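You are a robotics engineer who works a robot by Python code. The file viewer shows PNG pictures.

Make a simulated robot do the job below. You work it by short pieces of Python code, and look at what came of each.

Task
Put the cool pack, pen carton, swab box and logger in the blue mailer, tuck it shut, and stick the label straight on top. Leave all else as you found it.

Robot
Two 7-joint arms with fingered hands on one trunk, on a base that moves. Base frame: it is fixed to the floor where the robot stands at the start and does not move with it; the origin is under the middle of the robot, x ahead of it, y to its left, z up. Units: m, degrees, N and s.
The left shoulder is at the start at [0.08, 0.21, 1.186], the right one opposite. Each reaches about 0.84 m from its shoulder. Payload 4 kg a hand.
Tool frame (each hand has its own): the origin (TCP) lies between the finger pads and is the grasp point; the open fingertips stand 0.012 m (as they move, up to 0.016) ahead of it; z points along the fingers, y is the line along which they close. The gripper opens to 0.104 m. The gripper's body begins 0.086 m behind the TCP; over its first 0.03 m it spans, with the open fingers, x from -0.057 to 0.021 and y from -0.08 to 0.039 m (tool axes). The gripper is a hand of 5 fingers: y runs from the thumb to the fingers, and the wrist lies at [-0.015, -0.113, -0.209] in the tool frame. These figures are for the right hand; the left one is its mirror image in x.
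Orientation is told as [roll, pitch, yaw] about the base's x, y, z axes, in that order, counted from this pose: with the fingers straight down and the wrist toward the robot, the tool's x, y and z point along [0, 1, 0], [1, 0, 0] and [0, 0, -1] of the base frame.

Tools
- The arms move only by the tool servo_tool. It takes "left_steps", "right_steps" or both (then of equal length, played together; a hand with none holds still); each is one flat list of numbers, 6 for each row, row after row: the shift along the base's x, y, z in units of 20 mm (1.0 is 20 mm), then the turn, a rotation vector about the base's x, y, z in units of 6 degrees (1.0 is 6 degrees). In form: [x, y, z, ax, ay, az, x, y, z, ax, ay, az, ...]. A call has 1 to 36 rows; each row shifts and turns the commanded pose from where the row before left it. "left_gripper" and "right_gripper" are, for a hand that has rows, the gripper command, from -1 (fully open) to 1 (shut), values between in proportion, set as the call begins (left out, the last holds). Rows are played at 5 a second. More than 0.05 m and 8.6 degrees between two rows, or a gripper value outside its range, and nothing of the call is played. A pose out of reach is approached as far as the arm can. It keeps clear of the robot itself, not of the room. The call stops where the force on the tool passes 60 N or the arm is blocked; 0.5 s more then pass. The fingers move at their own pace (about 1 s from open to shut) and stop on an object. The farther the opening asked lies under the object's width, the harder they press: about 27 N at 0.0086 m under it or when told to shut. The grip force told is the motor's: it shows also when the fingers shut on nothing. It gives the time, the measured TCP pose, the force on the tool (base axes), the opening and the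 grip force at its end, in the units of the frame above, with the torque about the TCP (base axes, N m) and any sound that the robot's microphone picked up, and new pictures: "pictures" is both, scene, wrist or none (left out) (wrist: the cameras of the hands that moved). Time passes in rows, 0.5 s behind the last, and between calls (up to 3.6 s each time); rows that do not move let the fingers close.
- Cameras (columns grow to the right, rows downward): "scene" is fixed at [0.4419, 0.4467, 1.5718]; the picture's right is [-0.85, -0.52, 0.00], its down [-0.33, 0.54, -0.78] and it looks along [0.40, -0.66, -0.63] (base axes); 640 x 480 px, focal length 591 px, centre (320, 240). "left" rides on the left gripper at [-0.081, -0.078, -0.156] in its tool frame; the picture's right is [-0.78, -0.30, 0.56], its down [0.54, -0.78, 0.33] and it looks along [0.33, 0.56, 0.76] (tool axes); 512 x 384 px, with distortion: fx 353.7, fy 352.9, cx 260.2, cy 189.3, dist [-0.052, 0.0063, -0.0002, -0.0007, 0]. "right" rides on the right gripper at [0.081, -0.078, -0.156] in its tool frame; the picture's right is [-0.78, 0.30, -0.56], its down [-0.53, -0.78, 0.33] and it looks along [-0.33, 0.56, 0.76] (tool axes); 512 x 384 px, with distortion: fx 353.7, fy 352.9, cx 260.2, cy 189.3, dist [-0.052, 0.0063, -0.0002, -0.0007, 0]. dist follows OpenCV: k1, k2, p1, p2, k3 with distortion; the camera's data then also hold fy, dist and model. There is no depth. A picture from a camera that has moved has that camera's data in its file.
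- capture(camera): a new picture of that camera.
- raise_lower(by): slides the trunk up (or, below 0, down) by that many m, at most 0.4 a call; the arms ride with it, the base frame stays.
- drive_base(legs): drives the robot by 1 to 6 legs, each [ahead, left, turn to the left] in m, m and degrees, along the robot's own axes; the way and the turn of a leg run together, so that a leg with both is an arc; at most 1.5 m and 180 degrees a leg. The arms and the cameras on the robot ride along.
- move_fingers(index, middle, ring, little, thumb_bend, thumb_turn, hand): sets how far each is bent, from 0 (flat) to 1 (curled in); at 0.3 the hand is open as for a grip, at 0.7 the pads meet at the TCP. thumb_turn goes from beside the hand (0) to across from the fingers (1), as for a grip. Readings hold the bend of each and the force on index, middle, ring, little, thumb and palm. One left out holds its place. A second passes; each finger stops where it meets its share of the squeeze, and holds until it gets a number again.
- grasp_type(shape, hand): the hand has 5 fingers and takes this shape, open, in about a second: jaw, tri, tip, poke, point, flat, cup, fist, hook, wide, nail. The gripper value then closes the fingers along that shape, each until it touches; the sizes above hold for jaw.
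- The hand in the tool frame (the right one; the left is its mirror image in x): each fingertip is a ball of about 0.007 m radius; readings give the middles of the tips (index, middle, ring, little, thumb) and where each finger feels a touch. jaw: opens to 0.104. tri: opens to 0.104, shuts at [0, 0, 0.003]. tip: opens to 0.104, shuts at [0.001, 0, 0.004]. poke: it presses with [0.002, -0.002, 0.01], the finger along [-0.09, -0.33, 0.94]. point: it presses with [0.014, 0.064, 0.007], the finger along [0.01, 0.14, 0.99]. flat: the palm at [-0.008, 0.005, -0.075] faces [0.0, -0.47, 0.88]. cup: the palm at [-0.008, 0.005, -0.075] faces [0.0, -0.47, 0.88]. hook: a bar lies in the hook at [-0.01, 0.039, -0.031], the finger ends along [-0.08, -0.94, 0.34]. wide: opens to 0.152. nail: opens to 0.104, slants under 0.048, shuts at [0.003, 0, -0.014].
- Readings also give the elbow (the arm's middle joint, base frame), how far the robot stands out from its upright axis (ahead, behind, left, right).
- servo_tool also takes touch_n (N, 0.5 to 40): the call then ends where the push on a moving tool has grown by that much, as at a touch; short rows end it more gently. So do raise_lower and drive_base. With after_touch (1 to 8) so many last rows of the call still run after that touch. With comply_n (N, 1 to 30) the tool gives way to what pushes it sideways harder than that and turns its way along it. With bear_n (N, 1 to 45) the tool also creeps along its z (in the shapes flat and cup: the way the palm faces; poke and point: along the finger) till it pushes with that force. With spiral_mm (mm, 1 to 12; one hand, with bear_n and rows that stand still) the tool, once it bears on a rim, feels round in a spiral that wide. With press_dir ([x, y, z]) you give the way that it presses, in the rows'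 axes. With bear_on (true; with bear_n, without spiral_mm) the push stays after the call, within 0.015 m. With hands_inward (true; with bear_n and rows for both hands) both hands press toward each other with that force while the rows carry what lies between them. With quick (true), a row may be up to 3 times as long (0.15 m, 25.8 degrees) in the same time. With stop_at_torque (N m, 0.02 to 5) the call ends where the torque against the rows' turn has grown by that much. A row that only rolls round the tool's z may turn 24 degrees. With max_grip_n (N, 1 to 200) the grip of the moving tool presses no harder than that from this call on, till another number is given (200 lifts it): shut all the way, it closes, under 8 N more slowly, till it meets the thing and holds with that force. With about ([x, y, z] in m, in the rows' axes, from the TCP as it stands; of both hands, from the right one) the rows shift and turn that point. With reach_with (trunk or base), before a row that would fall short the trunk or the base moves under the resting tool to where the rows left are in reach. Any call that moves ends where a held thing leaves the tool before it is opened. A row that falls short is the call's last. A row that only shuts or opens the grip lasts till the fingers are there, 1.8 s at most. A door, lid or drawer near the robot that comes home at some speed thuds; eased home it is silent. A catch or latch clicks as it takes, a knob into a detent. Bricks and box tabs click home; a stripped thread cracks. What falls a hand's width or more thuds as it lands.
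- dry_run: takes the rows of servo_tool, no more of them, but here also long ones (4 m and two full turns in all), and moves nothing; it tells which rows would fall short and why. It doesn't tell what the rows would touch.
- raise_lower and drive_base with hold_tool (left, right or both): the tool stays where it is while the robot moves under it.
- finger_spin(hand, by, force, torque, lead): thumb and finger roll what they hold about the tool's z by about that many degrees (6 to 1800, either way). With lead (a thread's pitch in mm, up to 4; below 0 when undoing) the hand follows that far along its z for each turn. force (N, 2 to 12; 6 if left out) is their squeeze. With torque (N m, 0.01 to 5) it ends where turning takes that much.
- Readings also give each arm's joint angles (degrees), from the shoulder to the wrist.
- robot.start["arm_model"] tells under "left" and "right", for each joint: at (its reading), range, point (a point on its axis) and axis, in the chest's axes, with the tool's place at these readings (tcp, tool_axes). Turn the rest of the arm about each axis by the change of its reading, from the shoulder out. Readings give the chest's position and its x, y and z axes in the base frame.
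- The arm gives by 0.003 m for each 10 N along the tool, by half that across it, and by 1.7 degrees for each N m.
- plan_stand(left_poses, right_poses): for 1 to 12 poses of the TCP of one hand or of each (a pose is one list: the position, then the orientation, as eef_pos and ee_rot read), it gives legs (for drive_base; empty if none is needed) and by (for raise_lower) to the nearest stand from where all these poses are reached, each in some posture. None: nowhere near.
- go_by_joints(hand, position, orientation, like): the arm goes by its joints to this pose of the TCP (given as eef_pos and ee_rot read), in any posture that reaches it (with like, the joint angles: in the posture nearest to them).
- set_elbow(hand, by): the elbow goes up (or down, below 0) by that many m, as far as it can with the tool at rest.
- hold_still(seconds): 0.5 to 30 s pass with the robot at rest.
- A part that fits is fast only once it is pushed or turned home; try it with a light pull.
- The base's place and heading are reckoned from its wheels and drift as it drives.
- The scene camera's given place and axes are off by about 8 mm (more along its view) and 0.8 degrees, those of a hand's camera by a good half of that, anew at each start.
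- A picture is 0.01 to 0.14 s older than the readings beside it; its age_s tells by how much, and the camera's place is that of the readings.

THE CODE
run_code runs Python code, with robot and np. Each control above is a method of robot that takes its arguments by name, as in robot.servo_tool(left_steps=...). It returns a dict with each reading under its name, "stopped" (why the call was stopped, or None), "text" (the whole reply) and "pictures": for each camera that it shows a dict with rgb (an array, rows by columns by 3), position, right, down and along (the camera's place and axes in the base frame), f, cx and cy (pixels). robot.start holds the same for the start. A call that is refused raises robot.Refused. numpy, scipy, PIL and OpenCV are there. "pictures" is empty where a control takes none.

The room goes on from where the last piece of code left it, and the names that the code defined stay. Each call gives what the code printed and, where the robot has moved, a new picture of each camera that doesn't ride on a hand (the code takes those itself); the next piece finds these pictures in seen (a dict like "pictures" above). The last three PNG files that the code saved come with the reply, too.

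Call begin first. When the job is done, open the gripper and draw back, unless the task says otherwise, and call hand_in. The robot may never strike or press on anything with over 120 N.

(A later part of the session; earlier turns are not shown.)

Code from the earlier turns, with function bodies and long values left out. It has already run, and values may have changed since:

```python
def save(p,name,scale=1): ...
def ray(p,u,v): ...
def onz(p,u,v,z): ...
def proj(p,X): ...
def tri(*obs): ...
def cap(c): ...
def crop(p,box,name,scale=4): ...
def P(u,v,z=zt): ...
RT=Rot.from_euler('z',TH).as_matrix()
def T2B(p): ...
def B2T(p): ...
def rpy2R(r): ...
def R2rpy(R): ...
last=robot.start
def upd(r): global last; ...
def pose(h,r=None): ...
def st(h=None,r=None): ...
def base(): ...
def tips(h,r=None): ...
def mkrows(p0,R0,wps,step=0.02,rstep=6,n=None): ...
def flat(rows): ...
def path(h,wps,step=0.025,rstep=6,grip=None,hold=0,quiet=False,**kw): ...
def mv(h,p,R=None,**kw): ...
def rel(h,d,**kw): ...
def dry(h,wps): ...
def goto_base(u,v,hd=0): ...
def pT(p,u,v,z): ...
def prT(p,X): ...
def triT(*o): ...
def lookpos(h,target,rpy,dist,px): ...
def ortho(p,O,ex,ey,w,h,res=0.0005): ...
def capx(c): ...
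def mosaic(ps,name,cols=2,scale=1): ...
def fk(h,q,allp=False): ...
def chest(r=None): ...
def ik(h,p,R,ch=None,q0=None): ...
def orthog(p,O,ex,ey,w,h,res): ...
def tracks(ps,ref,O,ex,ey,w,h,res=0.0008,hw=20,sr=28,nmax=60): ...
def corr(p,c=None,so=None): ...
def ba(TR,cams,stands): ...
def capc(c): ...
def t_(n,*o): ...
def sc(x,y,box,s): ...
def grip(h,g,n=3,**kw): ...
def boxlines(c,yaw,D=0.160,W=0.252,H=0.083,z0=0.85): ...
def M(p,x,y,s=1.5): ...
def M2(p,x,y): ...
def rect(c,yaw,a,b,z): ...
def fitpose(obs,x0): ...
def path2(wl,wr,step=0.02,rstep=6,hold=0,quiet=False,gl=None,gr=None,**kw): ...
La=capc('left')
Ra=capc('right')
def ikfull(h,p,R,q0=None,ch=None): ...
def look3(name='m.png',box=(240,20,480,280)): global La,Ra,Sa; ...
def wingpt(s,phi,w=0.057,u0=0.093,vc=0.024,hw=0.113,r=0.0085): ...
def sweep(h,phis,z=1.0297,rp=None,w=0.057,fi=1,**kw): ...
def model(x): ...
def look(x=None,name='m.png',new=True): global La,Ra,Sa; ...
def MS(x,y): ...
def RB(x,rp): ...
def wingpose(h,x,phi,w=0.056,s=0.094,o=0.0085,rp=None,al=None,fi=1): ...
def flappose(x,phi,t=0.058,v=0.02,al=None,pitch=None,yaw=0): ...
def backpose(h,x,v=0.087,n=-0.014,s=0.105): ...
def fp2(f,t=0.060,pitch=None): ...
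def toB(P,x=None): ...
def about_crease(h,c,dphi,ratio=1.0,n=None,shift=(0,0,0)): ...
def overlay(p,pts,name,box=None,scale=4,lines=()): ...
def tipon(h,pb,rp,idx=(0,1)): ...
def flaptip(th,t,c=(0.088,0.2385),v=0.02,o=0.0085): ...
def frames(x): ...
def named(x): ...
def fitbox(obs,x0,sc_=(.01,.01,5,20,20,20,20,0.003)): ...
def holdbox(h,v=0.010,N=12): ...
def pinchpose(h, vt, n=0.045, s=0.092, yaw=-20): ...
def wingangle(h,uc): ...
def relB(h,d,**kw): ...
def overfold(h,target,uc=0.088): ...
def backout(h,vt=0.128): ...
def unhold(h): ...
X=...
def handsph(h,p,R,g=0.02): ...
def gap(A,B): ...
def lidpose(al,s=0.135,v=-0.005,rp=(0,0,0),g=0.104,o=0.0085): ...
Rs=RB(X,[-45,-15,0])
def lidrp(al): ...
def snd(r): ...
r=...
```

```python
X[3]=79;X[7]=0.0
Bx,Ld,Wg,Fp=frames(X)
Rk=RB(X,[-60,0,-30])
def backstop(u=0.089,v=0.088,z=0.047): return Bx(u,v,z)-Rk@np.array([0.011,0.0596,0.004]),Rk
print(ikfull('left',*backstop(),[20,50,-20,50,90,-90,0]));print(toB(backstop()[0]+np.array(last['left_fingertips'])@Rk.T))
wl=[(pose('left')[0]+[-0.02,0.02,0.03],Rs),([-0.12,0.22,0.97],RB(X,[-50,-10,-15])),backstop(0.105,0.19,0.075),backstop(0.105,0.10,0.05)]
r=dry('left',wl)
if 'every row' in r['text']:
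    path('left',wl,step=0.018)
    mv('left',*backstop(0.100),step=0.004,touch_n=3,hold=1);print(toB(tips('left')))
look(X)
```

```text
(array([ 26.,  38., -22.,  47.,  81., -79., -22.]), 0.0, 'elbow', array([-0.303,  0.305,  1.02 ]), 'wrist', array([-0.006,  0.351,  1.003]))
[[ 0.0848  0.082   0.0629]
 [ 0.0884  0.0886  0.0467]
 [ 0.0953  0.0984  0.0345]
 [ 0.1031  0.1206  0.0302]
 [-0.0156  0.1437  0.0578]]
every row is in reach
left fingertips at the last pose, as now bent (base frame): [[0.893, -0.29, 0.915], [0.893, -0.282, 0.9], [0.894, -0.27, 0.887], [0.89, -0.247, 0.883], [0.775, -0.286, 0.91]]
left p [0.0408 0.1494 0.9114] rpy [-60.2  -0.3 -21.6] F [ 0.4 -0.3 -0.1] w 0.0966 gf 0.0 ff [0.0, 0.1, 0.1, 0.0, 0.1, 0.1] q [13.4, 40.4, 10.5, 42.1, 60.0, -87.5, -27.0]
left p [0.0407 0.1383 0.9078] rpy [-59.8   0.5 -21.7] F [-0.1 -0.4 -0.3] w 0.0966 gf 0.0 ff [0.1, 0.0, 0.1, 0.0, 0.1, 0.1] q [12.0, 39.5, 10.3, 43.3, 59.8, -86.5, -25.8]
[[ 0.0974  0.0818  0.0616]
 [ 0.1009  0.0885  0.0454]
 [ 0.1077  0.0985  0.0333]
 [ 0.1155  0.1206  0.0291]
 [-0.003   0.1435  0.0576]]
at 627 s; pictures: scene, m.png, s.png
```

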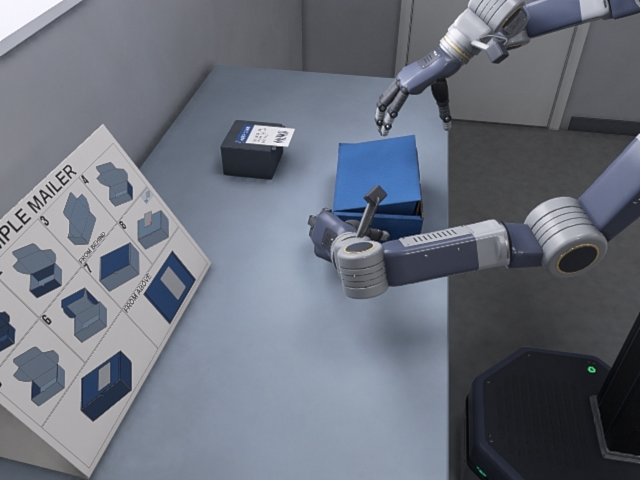

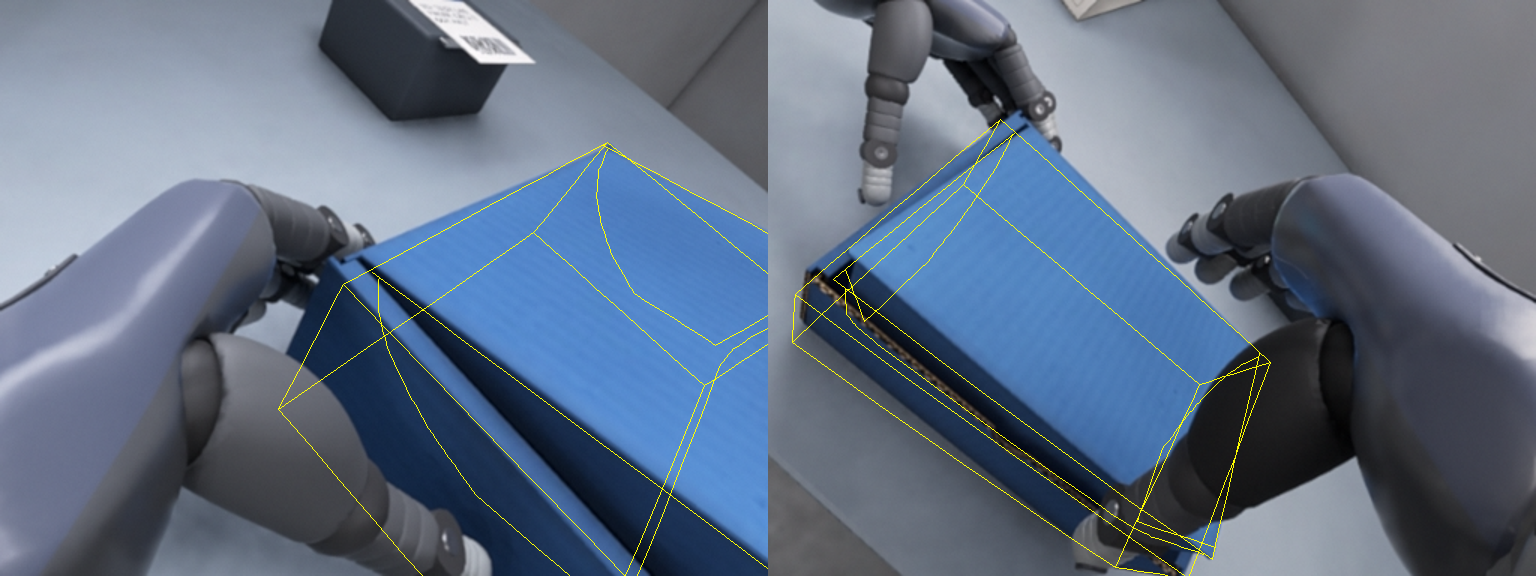

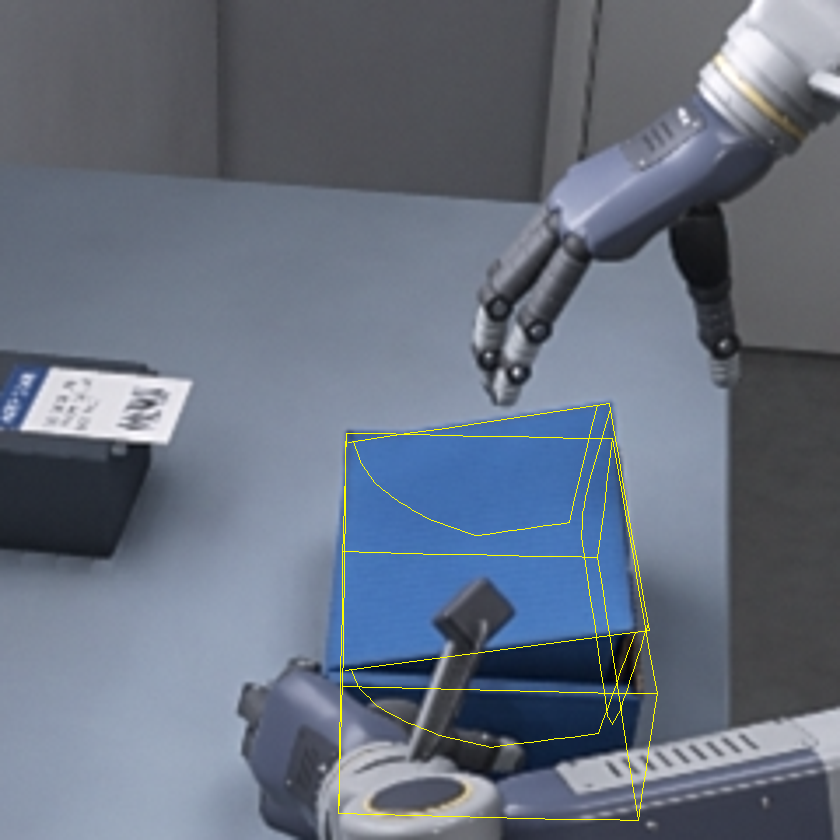

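```python
X=fitbox([('BLt',MS(326,684)),('BRt',MS(347,431)),('lidL',MS(636,630)),('lidR',MS(611,402)),('FLt',MS(645,697)),('BLt',M(La,336,261)),('BRt',M(La,611,143)),('BLb',M(La,285,353)),('BLt',M(Ra,1021,110)),('FLt',M(Ra,804,274)),('FLb',M(Ra,802,320)),('lidL',M(Ra,849,257))],[0.012,0.0166,6.5,79,100,96,109,0.0],(.01,.01,5,20,.1,.1,.1,0.0001))
Bx,Ld,Wg,Fp=frames(X);Rk=RB(X,[-60,0,-30])
print(toB(tips('left')))
mv('left',*backstop(0.0925),step=0.002,hold=2);print(toB(tips('left')))
r=upd(robot.grasp_type(shape='poke',hand='right'));upd(robot.hold_still(seconds=1));print(last['right_fingertips'],last['right_bend'])
look(X)
```

```text
fit [  0.0127   0.0155   5.2857  78.1034 100.      96.     109.       0.0001] res [-1.2 -1.8  1.1 -1.  -2.  -0.6  0.3 -0.2 -2.4 -0.5 -1.  -3.5  1.3 -0.1 -7.5 20.7 -3.   4.7  2.2  0.8 -0.1  4.  -1.6  0. ]
[[ 0.0894  0.0882  0.0616]
 [ 0.0925  0.0951  0.0454]
 [ 0.0987  0.1054  0.0333]
 [ 0.1053  0.128   0.0291]
 [-0.0142  0.1446  0.0576]]
left p [0.0408 0.1353 0.9093] rpy [-60.   -0.1 -24.5] F [-0.1  0.4 -0.3] w 0.0966 gf 0.1 ff [0.1, 0.0, 0.0, 0.0, 0.0, 0.1] q [12.1, 42.1, 9.8, 39.0, 60.0, -87.7, -28.5]
[[ 0.0876  0.0829  0.0637]
 [ 0.0911  0.0895  0.0475]
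 [ 0.098   0.0994  0.0354]
 [ 0.1057  0.1215  0.031 ]
 [-0.013   0.1442  0.0585]]
[[0.0017, 0.001, 0.0027], [-0.0088, -0.0031, -0.0469], [-0.0251, -0.0067, -0.0557], [-0.0367, -0.0085, -0.0618], [0.0067, -0.003, -0.041]] [0.71, 0.93, 0.95, 0.96, 1.0, 1.0]
at 633 s; pictures: scene, m.png, s.png
```

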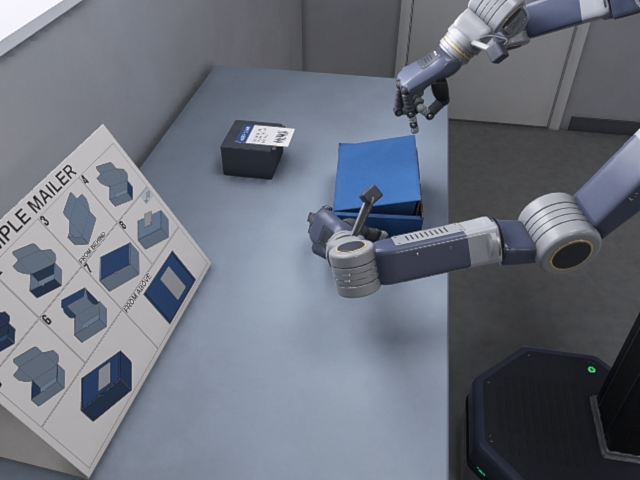

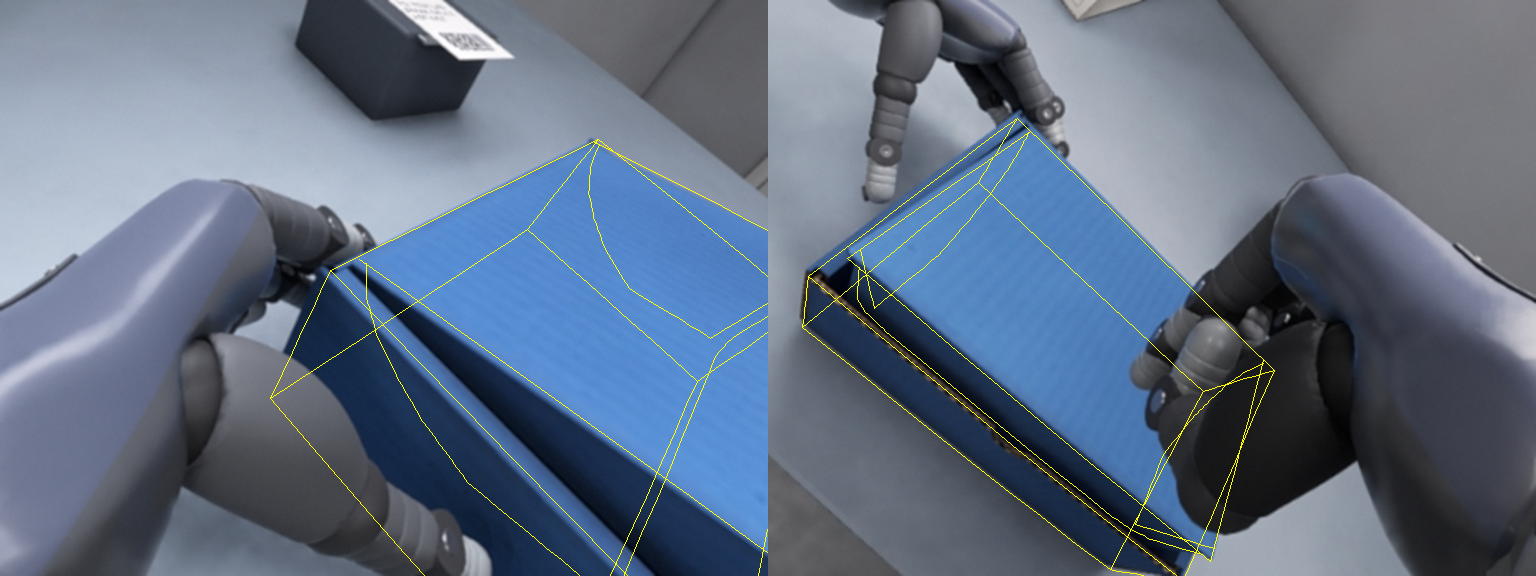

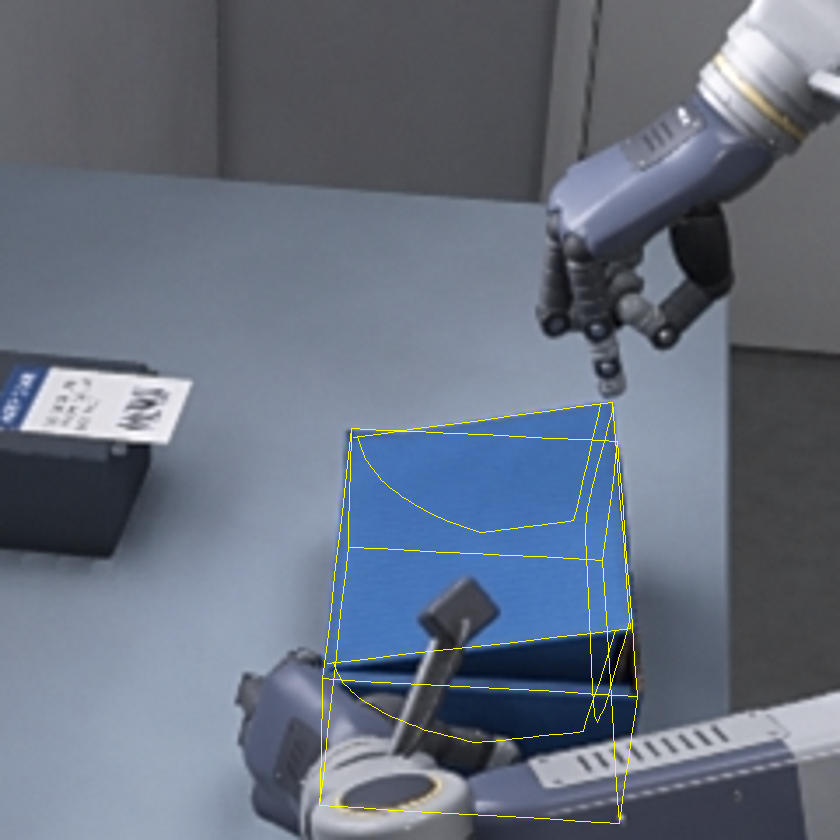

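```python
X[:3]=[0.012,0.0168,5.8];Bx,Ld,Wg,Fp=frames(X)
def pokepose(al,phi,t,o=0.0085,v=0.05,pitch=-70,yaw=12,hb=None):
    x=X.copy();x[3]=al;x[6]=phi
    if hb is not None: x[7]=hb
    R=RB(X,[0,pitch,yaw]);return frames(x)[3](t,v,o)-R@np.array([0.0017,0.001,0.0027]),R
p,R=pokepose(78,109,0.016,o=0.025);print(toB(p))
wr=[([-0.10,0.02,1.04],RB(X,[0,-35,12])),(p+[-0.015,0,0.03],R),(p,R)]
arc=[pokepose(al,109,0.016,pitch=np.interp(al,[-10,78],[-15,-70])) for al in range(78,-11,-8)]
r=dry('right',wr+arc)
q=None
for w in wr+arc[::3]:
    o=ikfull('right',*w,q);q=o[0];print(*o)
```

```text
[-0.0979  0.0477  0.0991]
every row is in reach
right fingertips at the last pose, as now bent (base frame): [[0.909, -0.335, 1.092], [0.904, -0.355, 1.14], [0.909, -0.371, 1.146], [0.914, -0.382, 1.152], [0.895, -0.342, 1.134]]
[  35.   53. -109.  125.  -20.  -79.   78.] 0.0 elbow [-0.266 -0.352  1.092] wrist [-0.298 -0.058  1.144]
[  20.   48. -134.   93.  -69.  -96.  118.] 0.0 elbow [-0.241 -0.29   1.077] wrist [-0.322 -0.031  0.946]
[  19.   46. -134.   85.  -69.  -94.  124.] 0.0 elbow [-0.246 -0.284  1.069] wrist [-0.307 -0.033  0.914]
[  18.   47. -132.   84.  -68.  -92.  125.] 0.0 elbow [-0.242 -0.282  1.072] wrist [-0.294 -0.029  0.917]
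[  22.   59. -122.  105.  -45.  -82.  109.] 0.0 elbow [-0.217 -0.311  1.122] wrist [-0.275 -0.027  1.042]
[  21.   73. -104.  109.  -10.  -72.   94.] 0.0 elbow [-0.192 -0.319  1.184] wrist [-0.217 -0.02   1.154]
[ 17.  84. -91.  94.  25. -63.  75.] 0.0 elbow [-0.175 -0.304  1.236] wrist [-0.126 -0.007  1.235]
at 635 s; pictures: scene
```

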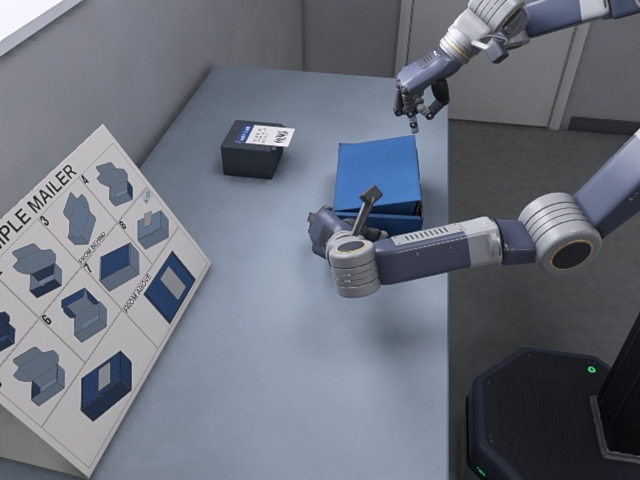

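```python
path('right',wr,step=0.015,rstep=4,hold=1);print(toB(tips('right'))[0])
for o in [0.014,0.011,0.008,0.006,0.004,0.002]:
    r=mv('right',*pokepose(78,109,0.016,o=o),step=0.002,hold=2,quiet=True);print(o,toB(tips('right'))[0],last['right_finger forces'],last['left_finger forces'],last.get('right_touch'))
    if last['right_finger forces'][0]>1.8: break
look(X)
```

```text
right p [-0.0933  0.0554  0.949 ] rpy [  1.4 -69.8  16.7] F [ 0.1 -0.1  0.2] w 0.0 gf 0.2 ff [0.0, 0.1, 0.0, 0.0, 0.0, 0.0] q [37.2, 32.7, -129.5, 85.4, -88.2, -77.3, 121.0]
[-0.0984  0.0513  0.099 ]
0.014 [-0.0824  0.0489  0.0992] [0.0, 0.0, 0.0, 0.1, 0.0, 0.1] [0.0, 0.0, 0.1, 0.1, 0.0, 0.1] None
0.011 [-0.0825  0.0506  0.1016] [0.0, 0.0, 0.1, 0.0, 0.1, 0.0] [0.0, 0.0, 0.1, 0.0, 0.1, 0.0] None
0.008 [-0.0783  0.0492  0.0991] [1.6, 0.0, 0.0, 0.0, 0.0, 0.0] [0.0, 0.0, 0.0, 0.1, 0.0, 0.1] [[-0.0029, 0.001, 0.0091], None, None, None, None]
0.006 [-0.0773  0.0498  0.1013] [1.7, 0.1, 0.0, 0.0, 0.0, 0.1] [0.4, 0.0, 0.1, 0.0, 0.0, 0.1] [[-0.0035, 0.0032, 0.0109], None, None, None, None]
0.004 [-0.0748  0.0512  0.1012] [2.8, 0.0, 0.0, 0.0, 0.0, 0.1] [2.3, 0.0, 0.0, 0.0, 0.0, 0.0] [[-0.0023, 0.0025, 0.0104], None, None, None, None]
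at 648 s; pictures: scene, m.png, s.png
```

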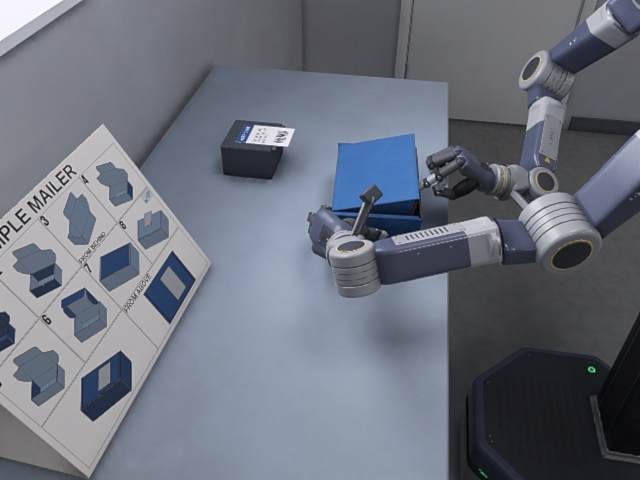

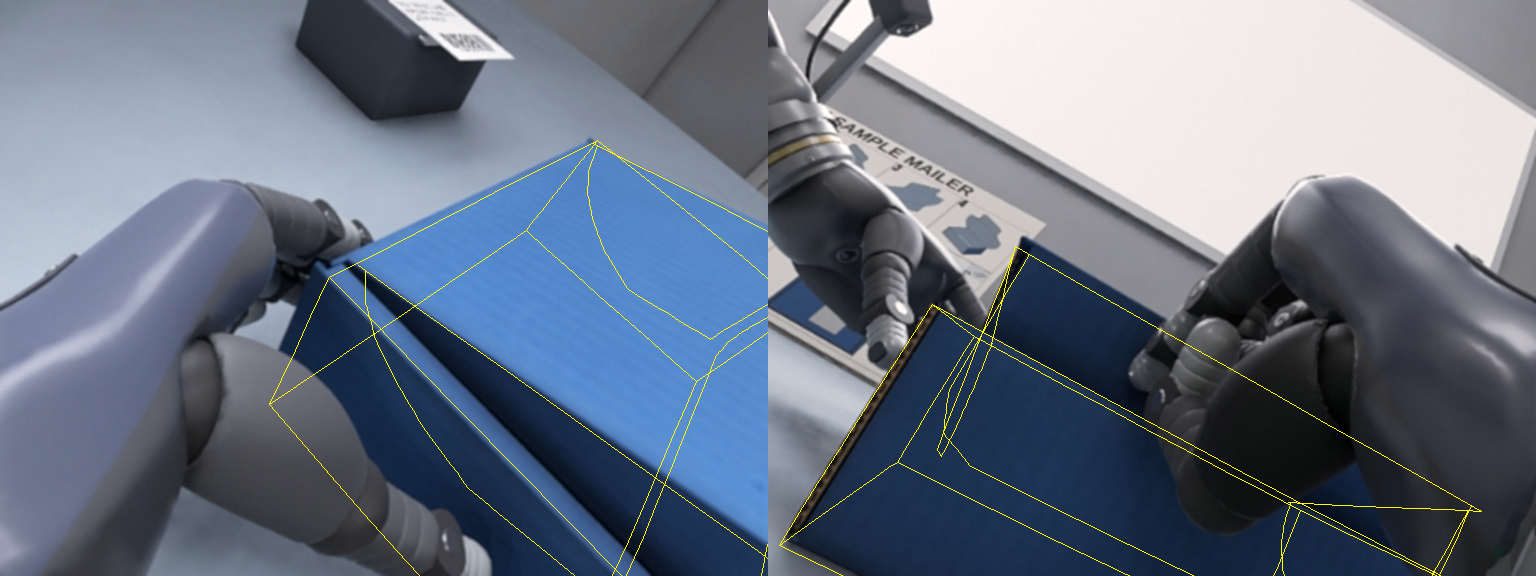

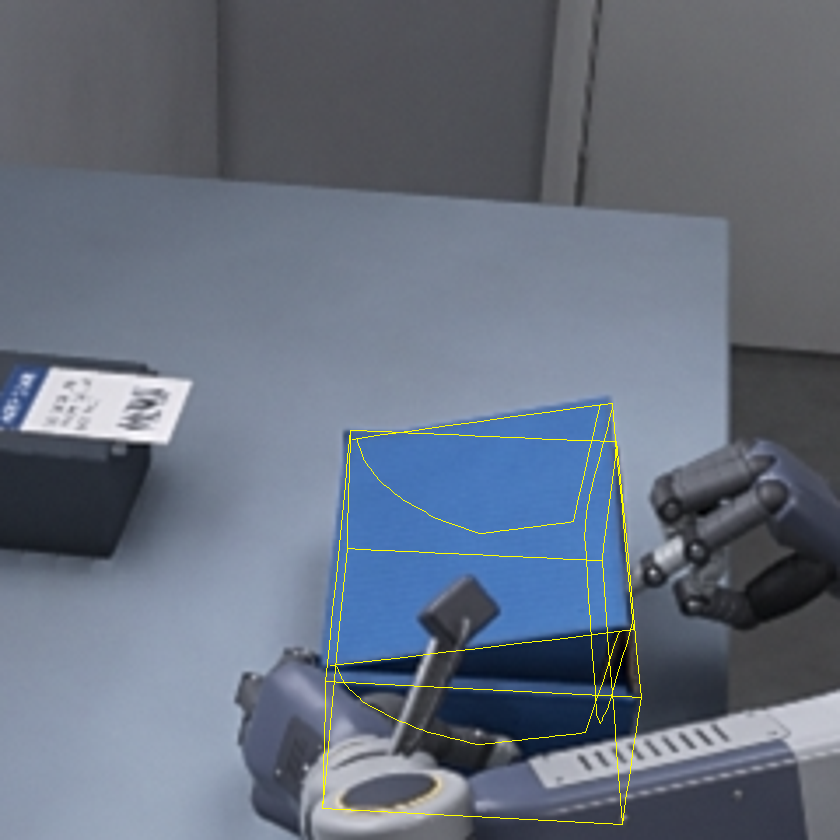

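```python
def liftp(al,o=0.006): return pokepose(al,109,0.016,o=o,hb=0.003,pitch=np.interp(al,[-10,78],[-20,-70]))
for als in ([75,72,69,66],[63,60,57,54,51,48],[45,42,39,36,33,30]):
    r=path('right',[liftp(a) for a in als],step=0.005,hold=2,touch_n=6,quiet=True);print(als[-1],toB(tips('right'))[0],last['right_finger forces'],last['left_finger forces'])
    if r['stopped'] or last['right_finger forces'][0]<0.5: break
x=X.copy();x[3]=als[-1];x[7]=0.003;look(x)
```

```text
66 [-0.0687  0.0523  0.1329] [5.9, 0.1, 0.0, 0.1, 0.0, 0.1] [5.9, 0.0, 0.0, 0.1, 0.0, 0.1]
48 [-0.0433  0.0495  0.1773] [4.2, 0.0, 0.0, 0.0, 0.0, 0.0] [5.1, 0.0, 0.0, 0.0, 0.1, 0.0]
30 [-0.0127  0.0522  0.2104] [3.1, 0.0, 0.0, 0.0, 0.0, 0.0] [3.4, 0.0, 0.1, 0.1, 0.0, 0.0]
at 659 s; pictures: scene, m.png, s.png
```

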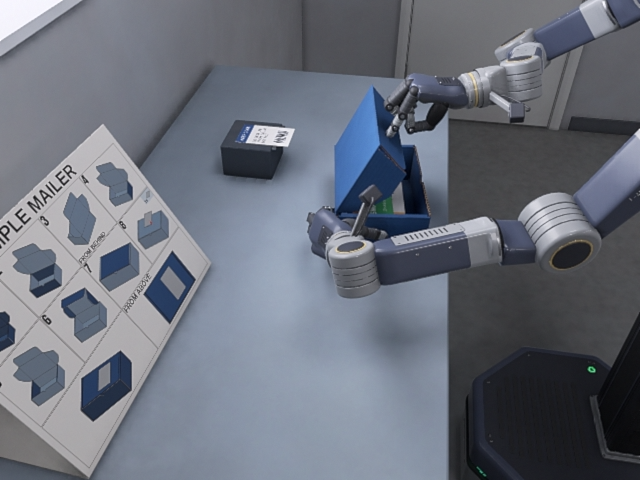

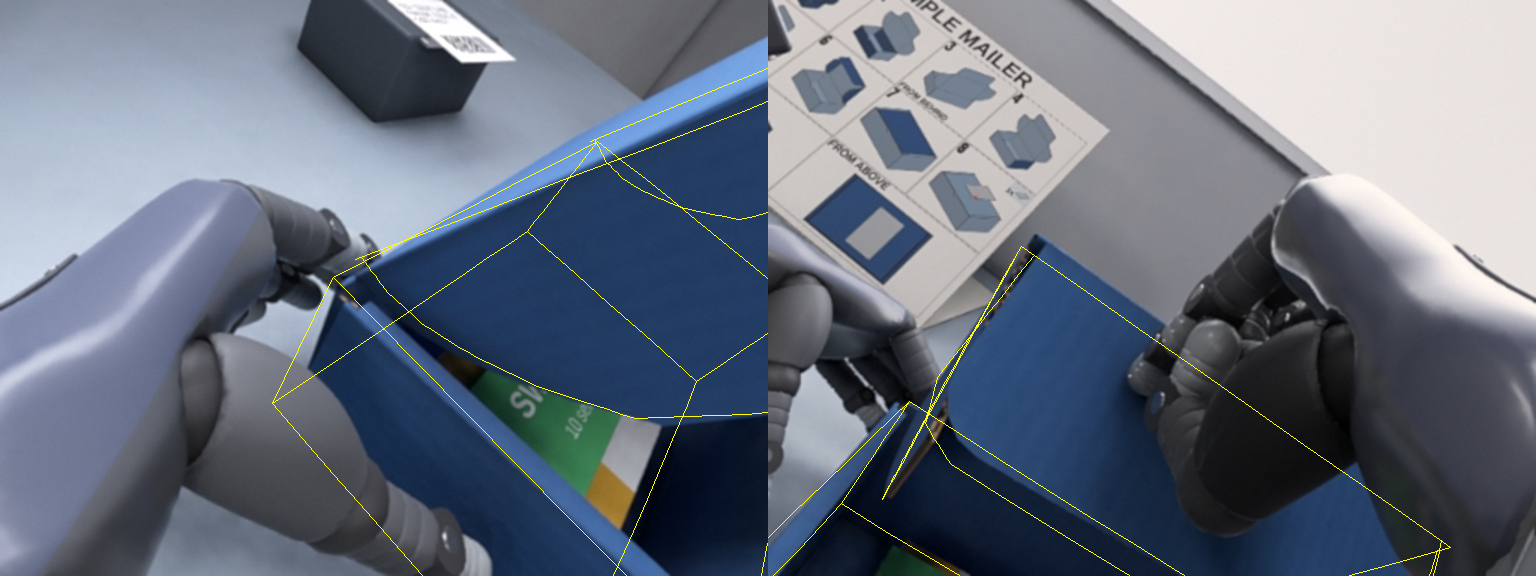

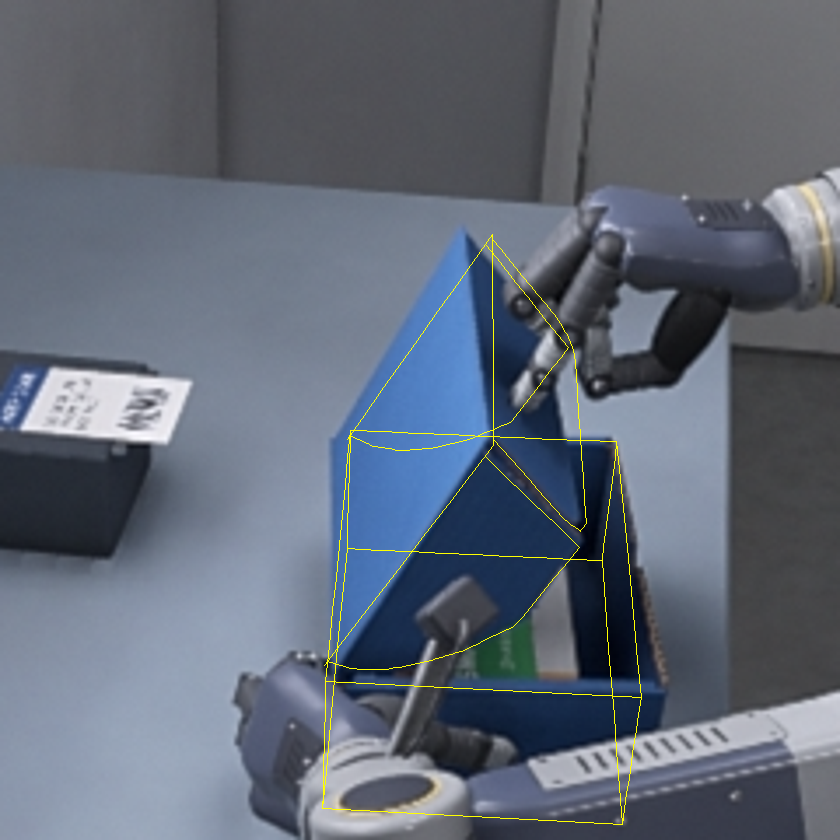

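```python
import inspect
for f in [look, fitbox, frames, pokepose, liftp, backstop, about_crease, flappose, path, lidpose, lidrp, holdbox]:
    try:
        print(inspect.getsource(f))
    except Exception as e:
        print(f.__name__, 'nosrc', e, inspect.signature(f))
look(None,'a',True)
print(st('left'), st('right'))
```

```text
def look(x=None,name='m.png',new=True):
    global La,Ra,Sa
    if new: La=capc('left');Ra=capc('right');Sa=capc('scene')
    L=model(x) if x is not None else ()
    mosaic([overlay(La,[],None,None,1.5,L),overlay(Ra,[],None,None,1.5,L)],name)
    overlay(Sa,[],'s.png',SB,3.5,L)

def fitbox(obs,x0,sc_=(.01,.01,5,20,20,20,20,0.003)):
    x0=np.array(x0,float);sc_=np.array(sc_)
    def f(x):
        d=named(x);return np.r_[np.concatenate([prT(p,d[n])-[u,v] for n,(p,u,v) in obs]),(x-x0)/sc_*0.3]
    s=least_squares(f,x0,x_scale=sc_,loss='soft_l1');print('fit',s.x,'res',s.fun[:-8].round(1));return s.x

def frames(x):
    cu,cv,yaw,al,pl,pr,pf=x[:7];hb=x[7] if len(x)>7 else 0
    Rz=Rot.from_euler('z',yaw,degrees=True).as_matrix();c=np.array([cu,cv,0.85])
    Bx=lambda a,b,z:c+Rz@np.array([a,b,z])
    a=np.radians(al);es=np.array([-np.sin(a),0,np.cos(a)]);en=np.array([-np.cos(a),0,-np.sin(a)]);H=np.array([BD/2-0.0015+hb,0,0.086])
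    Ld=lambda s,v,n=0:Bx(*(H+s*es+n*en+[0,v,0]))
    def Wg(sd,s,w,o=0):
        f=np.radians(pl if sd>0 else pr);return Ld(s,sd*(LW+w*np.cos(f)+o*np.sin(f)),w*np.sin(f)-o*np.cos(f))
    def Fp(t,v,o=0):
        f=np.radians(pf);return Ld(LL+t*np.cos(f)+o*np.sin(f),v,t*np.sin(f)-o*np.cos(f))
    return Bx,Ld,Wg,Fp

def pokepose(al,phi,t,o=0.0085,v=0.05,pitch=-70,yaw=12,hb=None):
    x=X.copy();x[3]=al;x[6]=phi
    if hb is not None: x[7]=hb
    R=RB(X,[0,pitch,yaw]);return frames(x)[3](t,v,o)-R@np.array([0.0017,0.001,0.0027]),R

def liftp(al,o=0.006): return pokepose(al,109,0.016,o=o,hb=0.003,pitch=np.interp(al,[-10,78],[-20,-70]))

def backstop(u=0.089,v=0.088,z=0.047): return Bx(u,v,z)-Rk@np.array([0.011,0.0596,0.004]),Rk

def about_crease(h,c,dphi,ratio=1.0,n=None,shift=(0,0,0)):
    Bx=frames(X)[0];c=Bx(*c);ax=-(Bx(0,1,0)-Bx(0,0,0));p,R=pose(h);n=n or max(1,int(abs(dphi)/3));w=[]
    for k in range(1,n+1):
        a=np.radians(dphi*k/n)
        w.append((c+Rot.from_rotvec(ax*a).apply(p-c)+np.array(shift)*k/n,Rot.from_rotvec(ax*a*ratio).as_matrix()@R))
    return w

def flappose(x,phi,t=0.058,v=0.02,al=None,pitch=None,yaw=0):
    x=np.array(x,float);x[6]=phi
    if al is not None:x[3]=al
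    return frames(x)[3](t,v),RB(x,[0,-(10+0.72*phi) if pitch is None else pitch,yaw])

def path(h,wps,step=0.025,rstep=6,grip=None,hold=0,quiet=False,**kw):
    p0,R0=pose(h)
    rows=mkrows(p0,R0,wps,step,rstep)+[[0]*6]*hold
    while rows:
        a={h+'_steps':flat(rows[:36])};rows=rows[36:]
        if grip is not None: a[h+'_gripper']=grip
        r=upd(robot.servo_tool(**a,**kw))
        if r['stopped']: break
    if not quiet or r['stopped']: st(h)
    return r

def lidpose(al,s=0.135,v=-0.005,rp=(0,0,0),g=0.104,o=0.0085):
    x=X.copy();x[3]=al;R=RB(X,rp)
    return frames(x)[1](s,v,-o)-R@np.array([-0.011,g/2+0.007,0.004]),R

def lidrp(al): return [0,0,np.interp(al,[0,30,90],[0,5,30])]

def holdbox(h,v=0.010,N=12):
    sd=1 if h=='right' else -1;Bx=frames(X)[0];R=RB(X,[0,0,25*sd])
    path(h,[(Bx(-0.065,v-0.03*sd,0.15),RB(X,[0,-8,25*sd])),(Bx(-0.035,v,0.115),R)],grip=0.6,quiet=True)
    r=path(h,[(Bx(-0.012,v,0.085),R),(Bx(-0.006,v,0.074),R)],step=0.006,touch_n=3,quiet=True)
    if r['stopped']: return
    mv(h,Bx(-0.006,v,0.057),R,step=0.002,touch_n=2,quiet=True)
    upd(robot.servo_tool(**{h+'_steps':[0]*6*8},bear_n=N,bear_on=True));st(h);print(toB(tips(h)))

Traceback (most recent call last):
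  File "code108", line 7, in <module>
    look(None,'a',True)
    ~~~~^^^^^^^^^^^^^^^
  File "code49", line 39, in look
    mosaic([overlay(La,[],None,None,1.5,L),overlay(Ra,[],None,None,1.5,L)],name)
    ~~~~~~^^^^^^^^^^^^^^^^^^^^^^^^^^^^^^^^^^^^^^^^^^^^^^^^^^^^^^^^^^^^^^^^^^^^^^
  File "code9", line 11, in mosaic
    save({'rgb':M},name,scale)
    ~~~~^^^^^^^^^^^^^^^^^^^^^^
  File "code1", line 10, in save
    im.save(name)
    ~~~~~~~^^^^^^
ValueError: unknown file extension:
at 661 s; pictures: none, as the robot has not moved
```

```python
look(None)
st('left'); st('right')
print(X)
```

```text
left p [0.0426 0.1367 0.9095] rpy [-60.   -0.2 -24.3] F [ 4.6 -0.1 -0.4] w 0.0964 gf 0.0 ff [3.4, 0.0, 0.1, 0.1, 0.0, 0.0] q [12.3, 42.3, 9.9, 38.8, 60.0, -87.6, -28.5]
right p [-0.0051  0.0649  1.0627] rpy [  0.  -42.7  17.7] F [-2.9 -0.1  2.7] w 0.0 gf 0.1 ff [3.1, 0.0, 0.0, 0.0, 0.0, 0.0] q [24.4, 47.9, -89.7, 107.6, -23.1, -64.3, 71.3]
[  0.012    0.0168   5.8     78.1034 100.      96.     109.       0.0001]
at 662 s; pictures: m.png, s.png
```

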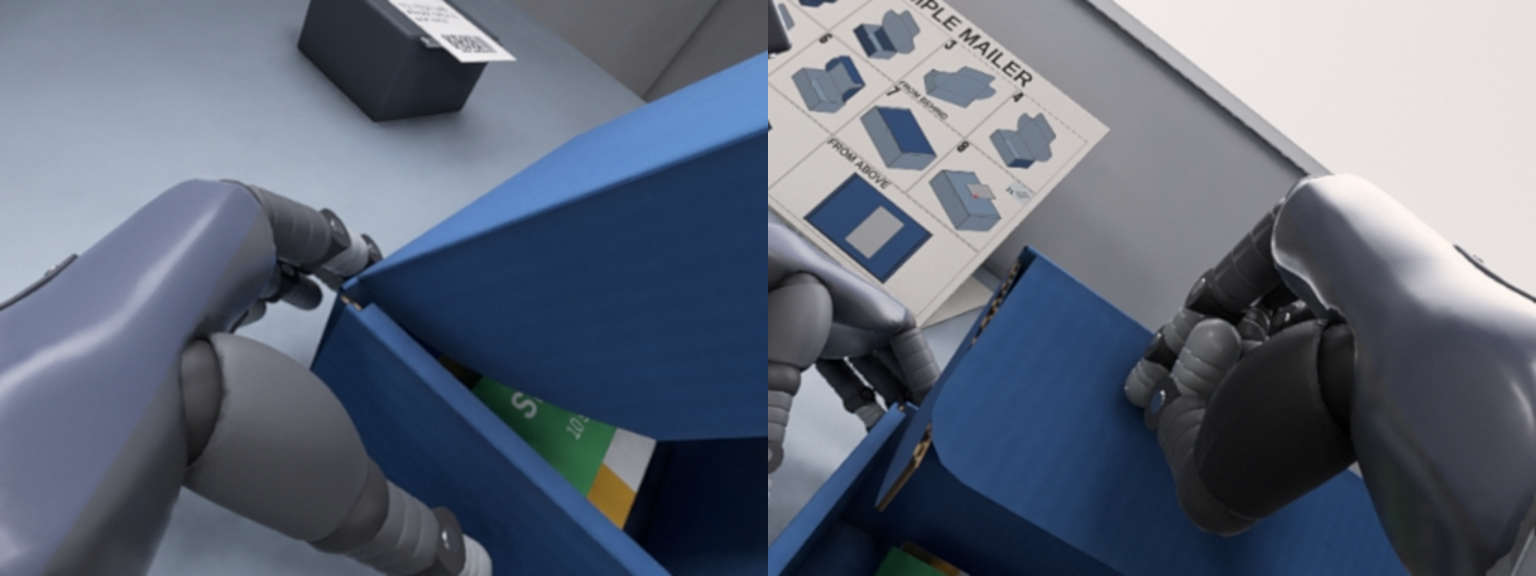

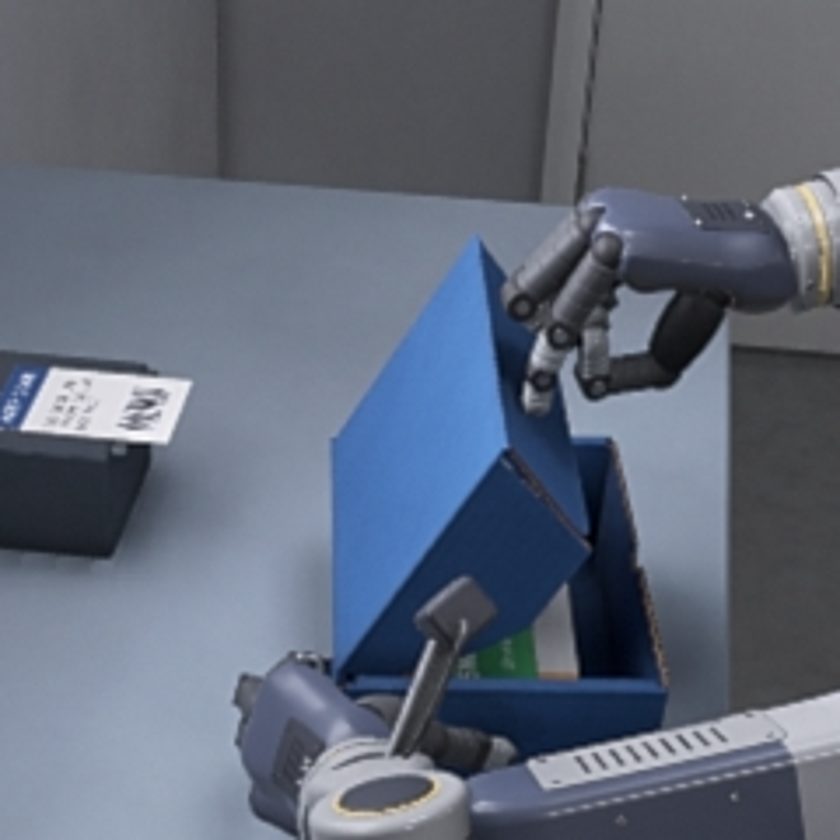

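```python
obs=[('FLt',MS(667,688)),('FRt',MS(611,438)),('lidL',MS(507,448)),('lidR',MS(476,235)),('hingeR',MS(333,439)),('hingeL',MS(337,682)),('lidL',M(Ra,1028,246)),('hingeL',M(La,343,284))]
x0=X.copy();x0[3]=30;x0[2]=9;x0[7]=0.005
x=fitbox(obs,x0)
look(x,new=False)
print(toB(tips('right')))
```

```text
fit [  0.0065   0.0167  10.0103  30.0156 100.      96.     109.       0.0097] res [ 0.3  0.9 -0.6 -0.5  0.3 -0.4 -0.4 -0.2 -0.9  1.3  0.  -2.5 -9.6 -0.8  9.2 -2.3]
[[-0.0127  0.0522  0.2104]
 [-0.0436  0.034   0.2451]
 [-0.0487  0.0162  0.2491]
 [-0.0517  0.0038  0.2524]
 [-0.0428  0.05    0.2408]]
at 662 s; pictures: m.png, s.png
```

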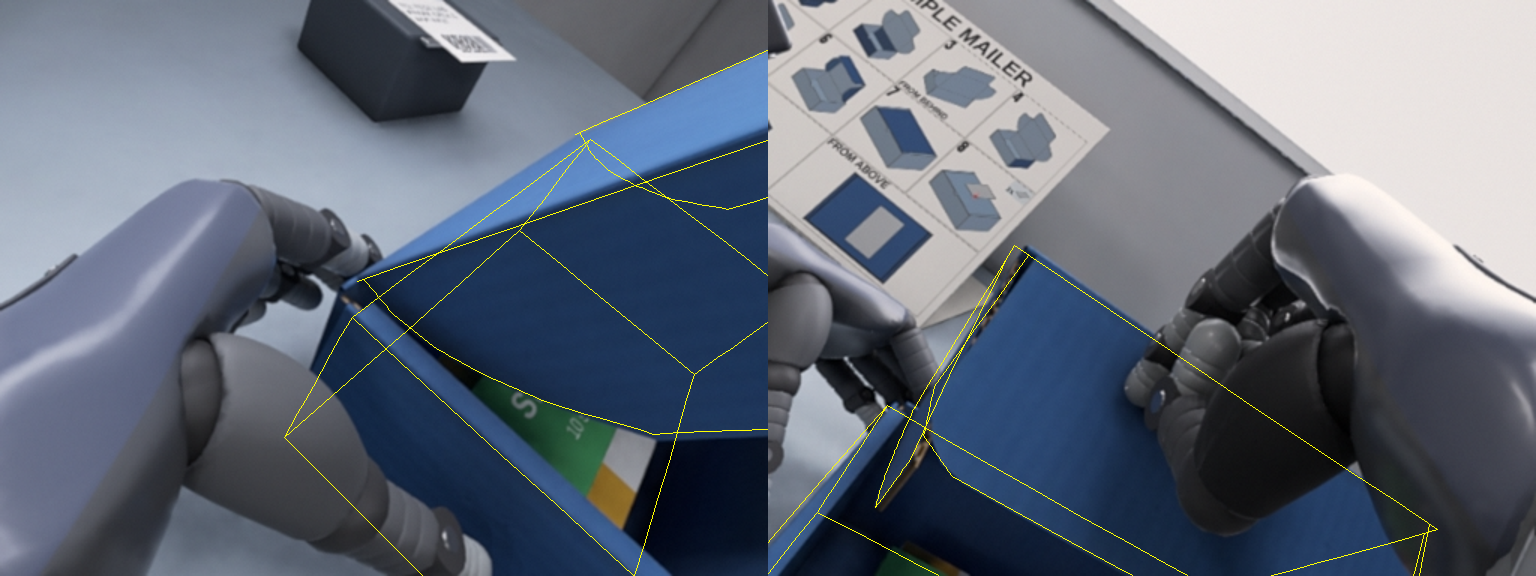

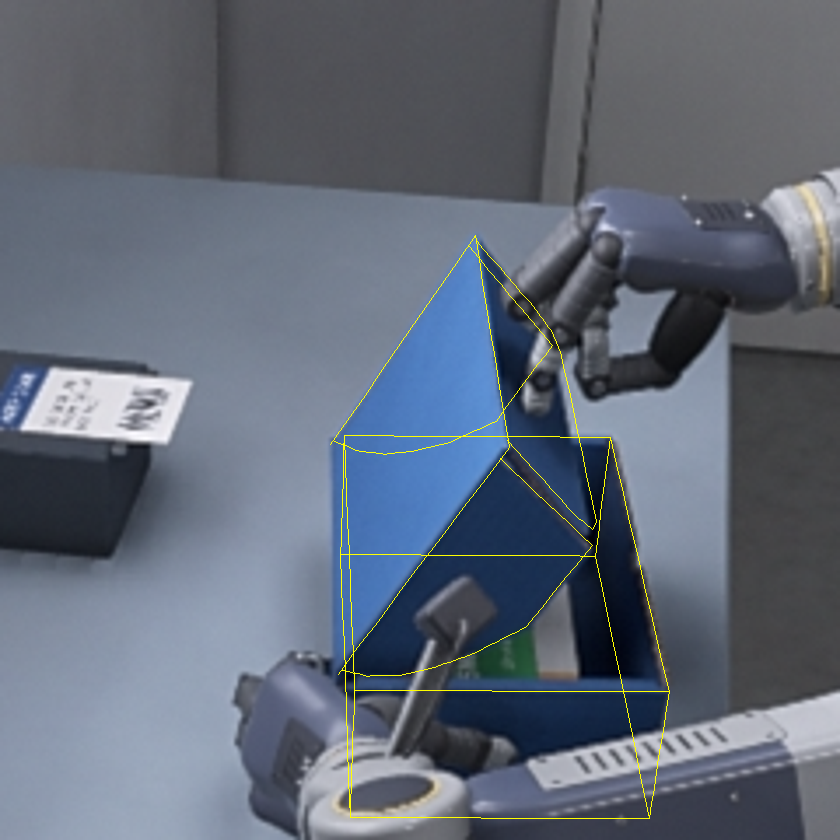

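```python
X=x.copy();X[7]=0.008
Bx=frames(X)[0]
def ffr(h='right'): return np.array(last[h+'_finger forces'])
def lid_step(da,dr,ratio=0.55,hb=0.006):
    Bx=frames(X)[0];c=Bx(0.078+hb,0,0.086);ev=Bx(0,1,0)-Bx(0,0,0)
    p,R=pose('right');tp=tips('right')[0];d=tp-c;d-=ev*(d@ev);d/=np.linalg.norm(d)
    w=about_crease('right',(0.078+hb,0,0.086),da,ratio,1,shift=d*dr)
    return path('right',w,quiet=True)
for k in range(5):
    f=ffr()[0]
    lid_step(-3,np.clip((f-2.4)*0.0007,-0.001,0.001))
    print(k,ffr(),ffr('left'),(np.array(last['right_contact_force'])@RT).round(1),toB(tips('right'))[0])
    if ffr()[0]<0.5: break
X[3]=16
look(X)
```

```text
0 [0.9 0.1 0.  0.  0.1 0. ] [2.2 0.  0.1 0.  0.1 0. ] [-1.4  0.   1.8] [-0.006   0.0507  0.2111]
1 [2.9 0.  0.  0.  0.  0. ] [1.6 0.1 0.1 0.  0.  0. ] [-1.4 -0.7  2.5] [0.0027 0.0523 0.2171]
2 [3.5 0.1 0.  0.1 0.1 0.1] [1.7 0.  0.  0.1 0.  0. ] [-2.3  0.2  3. ] [0.0101 0.0511 0.2217]
3 [1.7 0.1 0.  0.  0.  0.1] [1.7 0.  0.1 0.1 0.1 0.1] [-1.  -0.6  1.2] [0.0169 0.05   0.2243]
4 [3.9 0.1 0.  0.1 0.  0.1] [1.2 0.1 0.1 0.  0.  0. ] [-1.3 -0.2  3.8] [0.0249 0.05   0.2274]
at 665 s; pictures: scene, m.png, s.png
```

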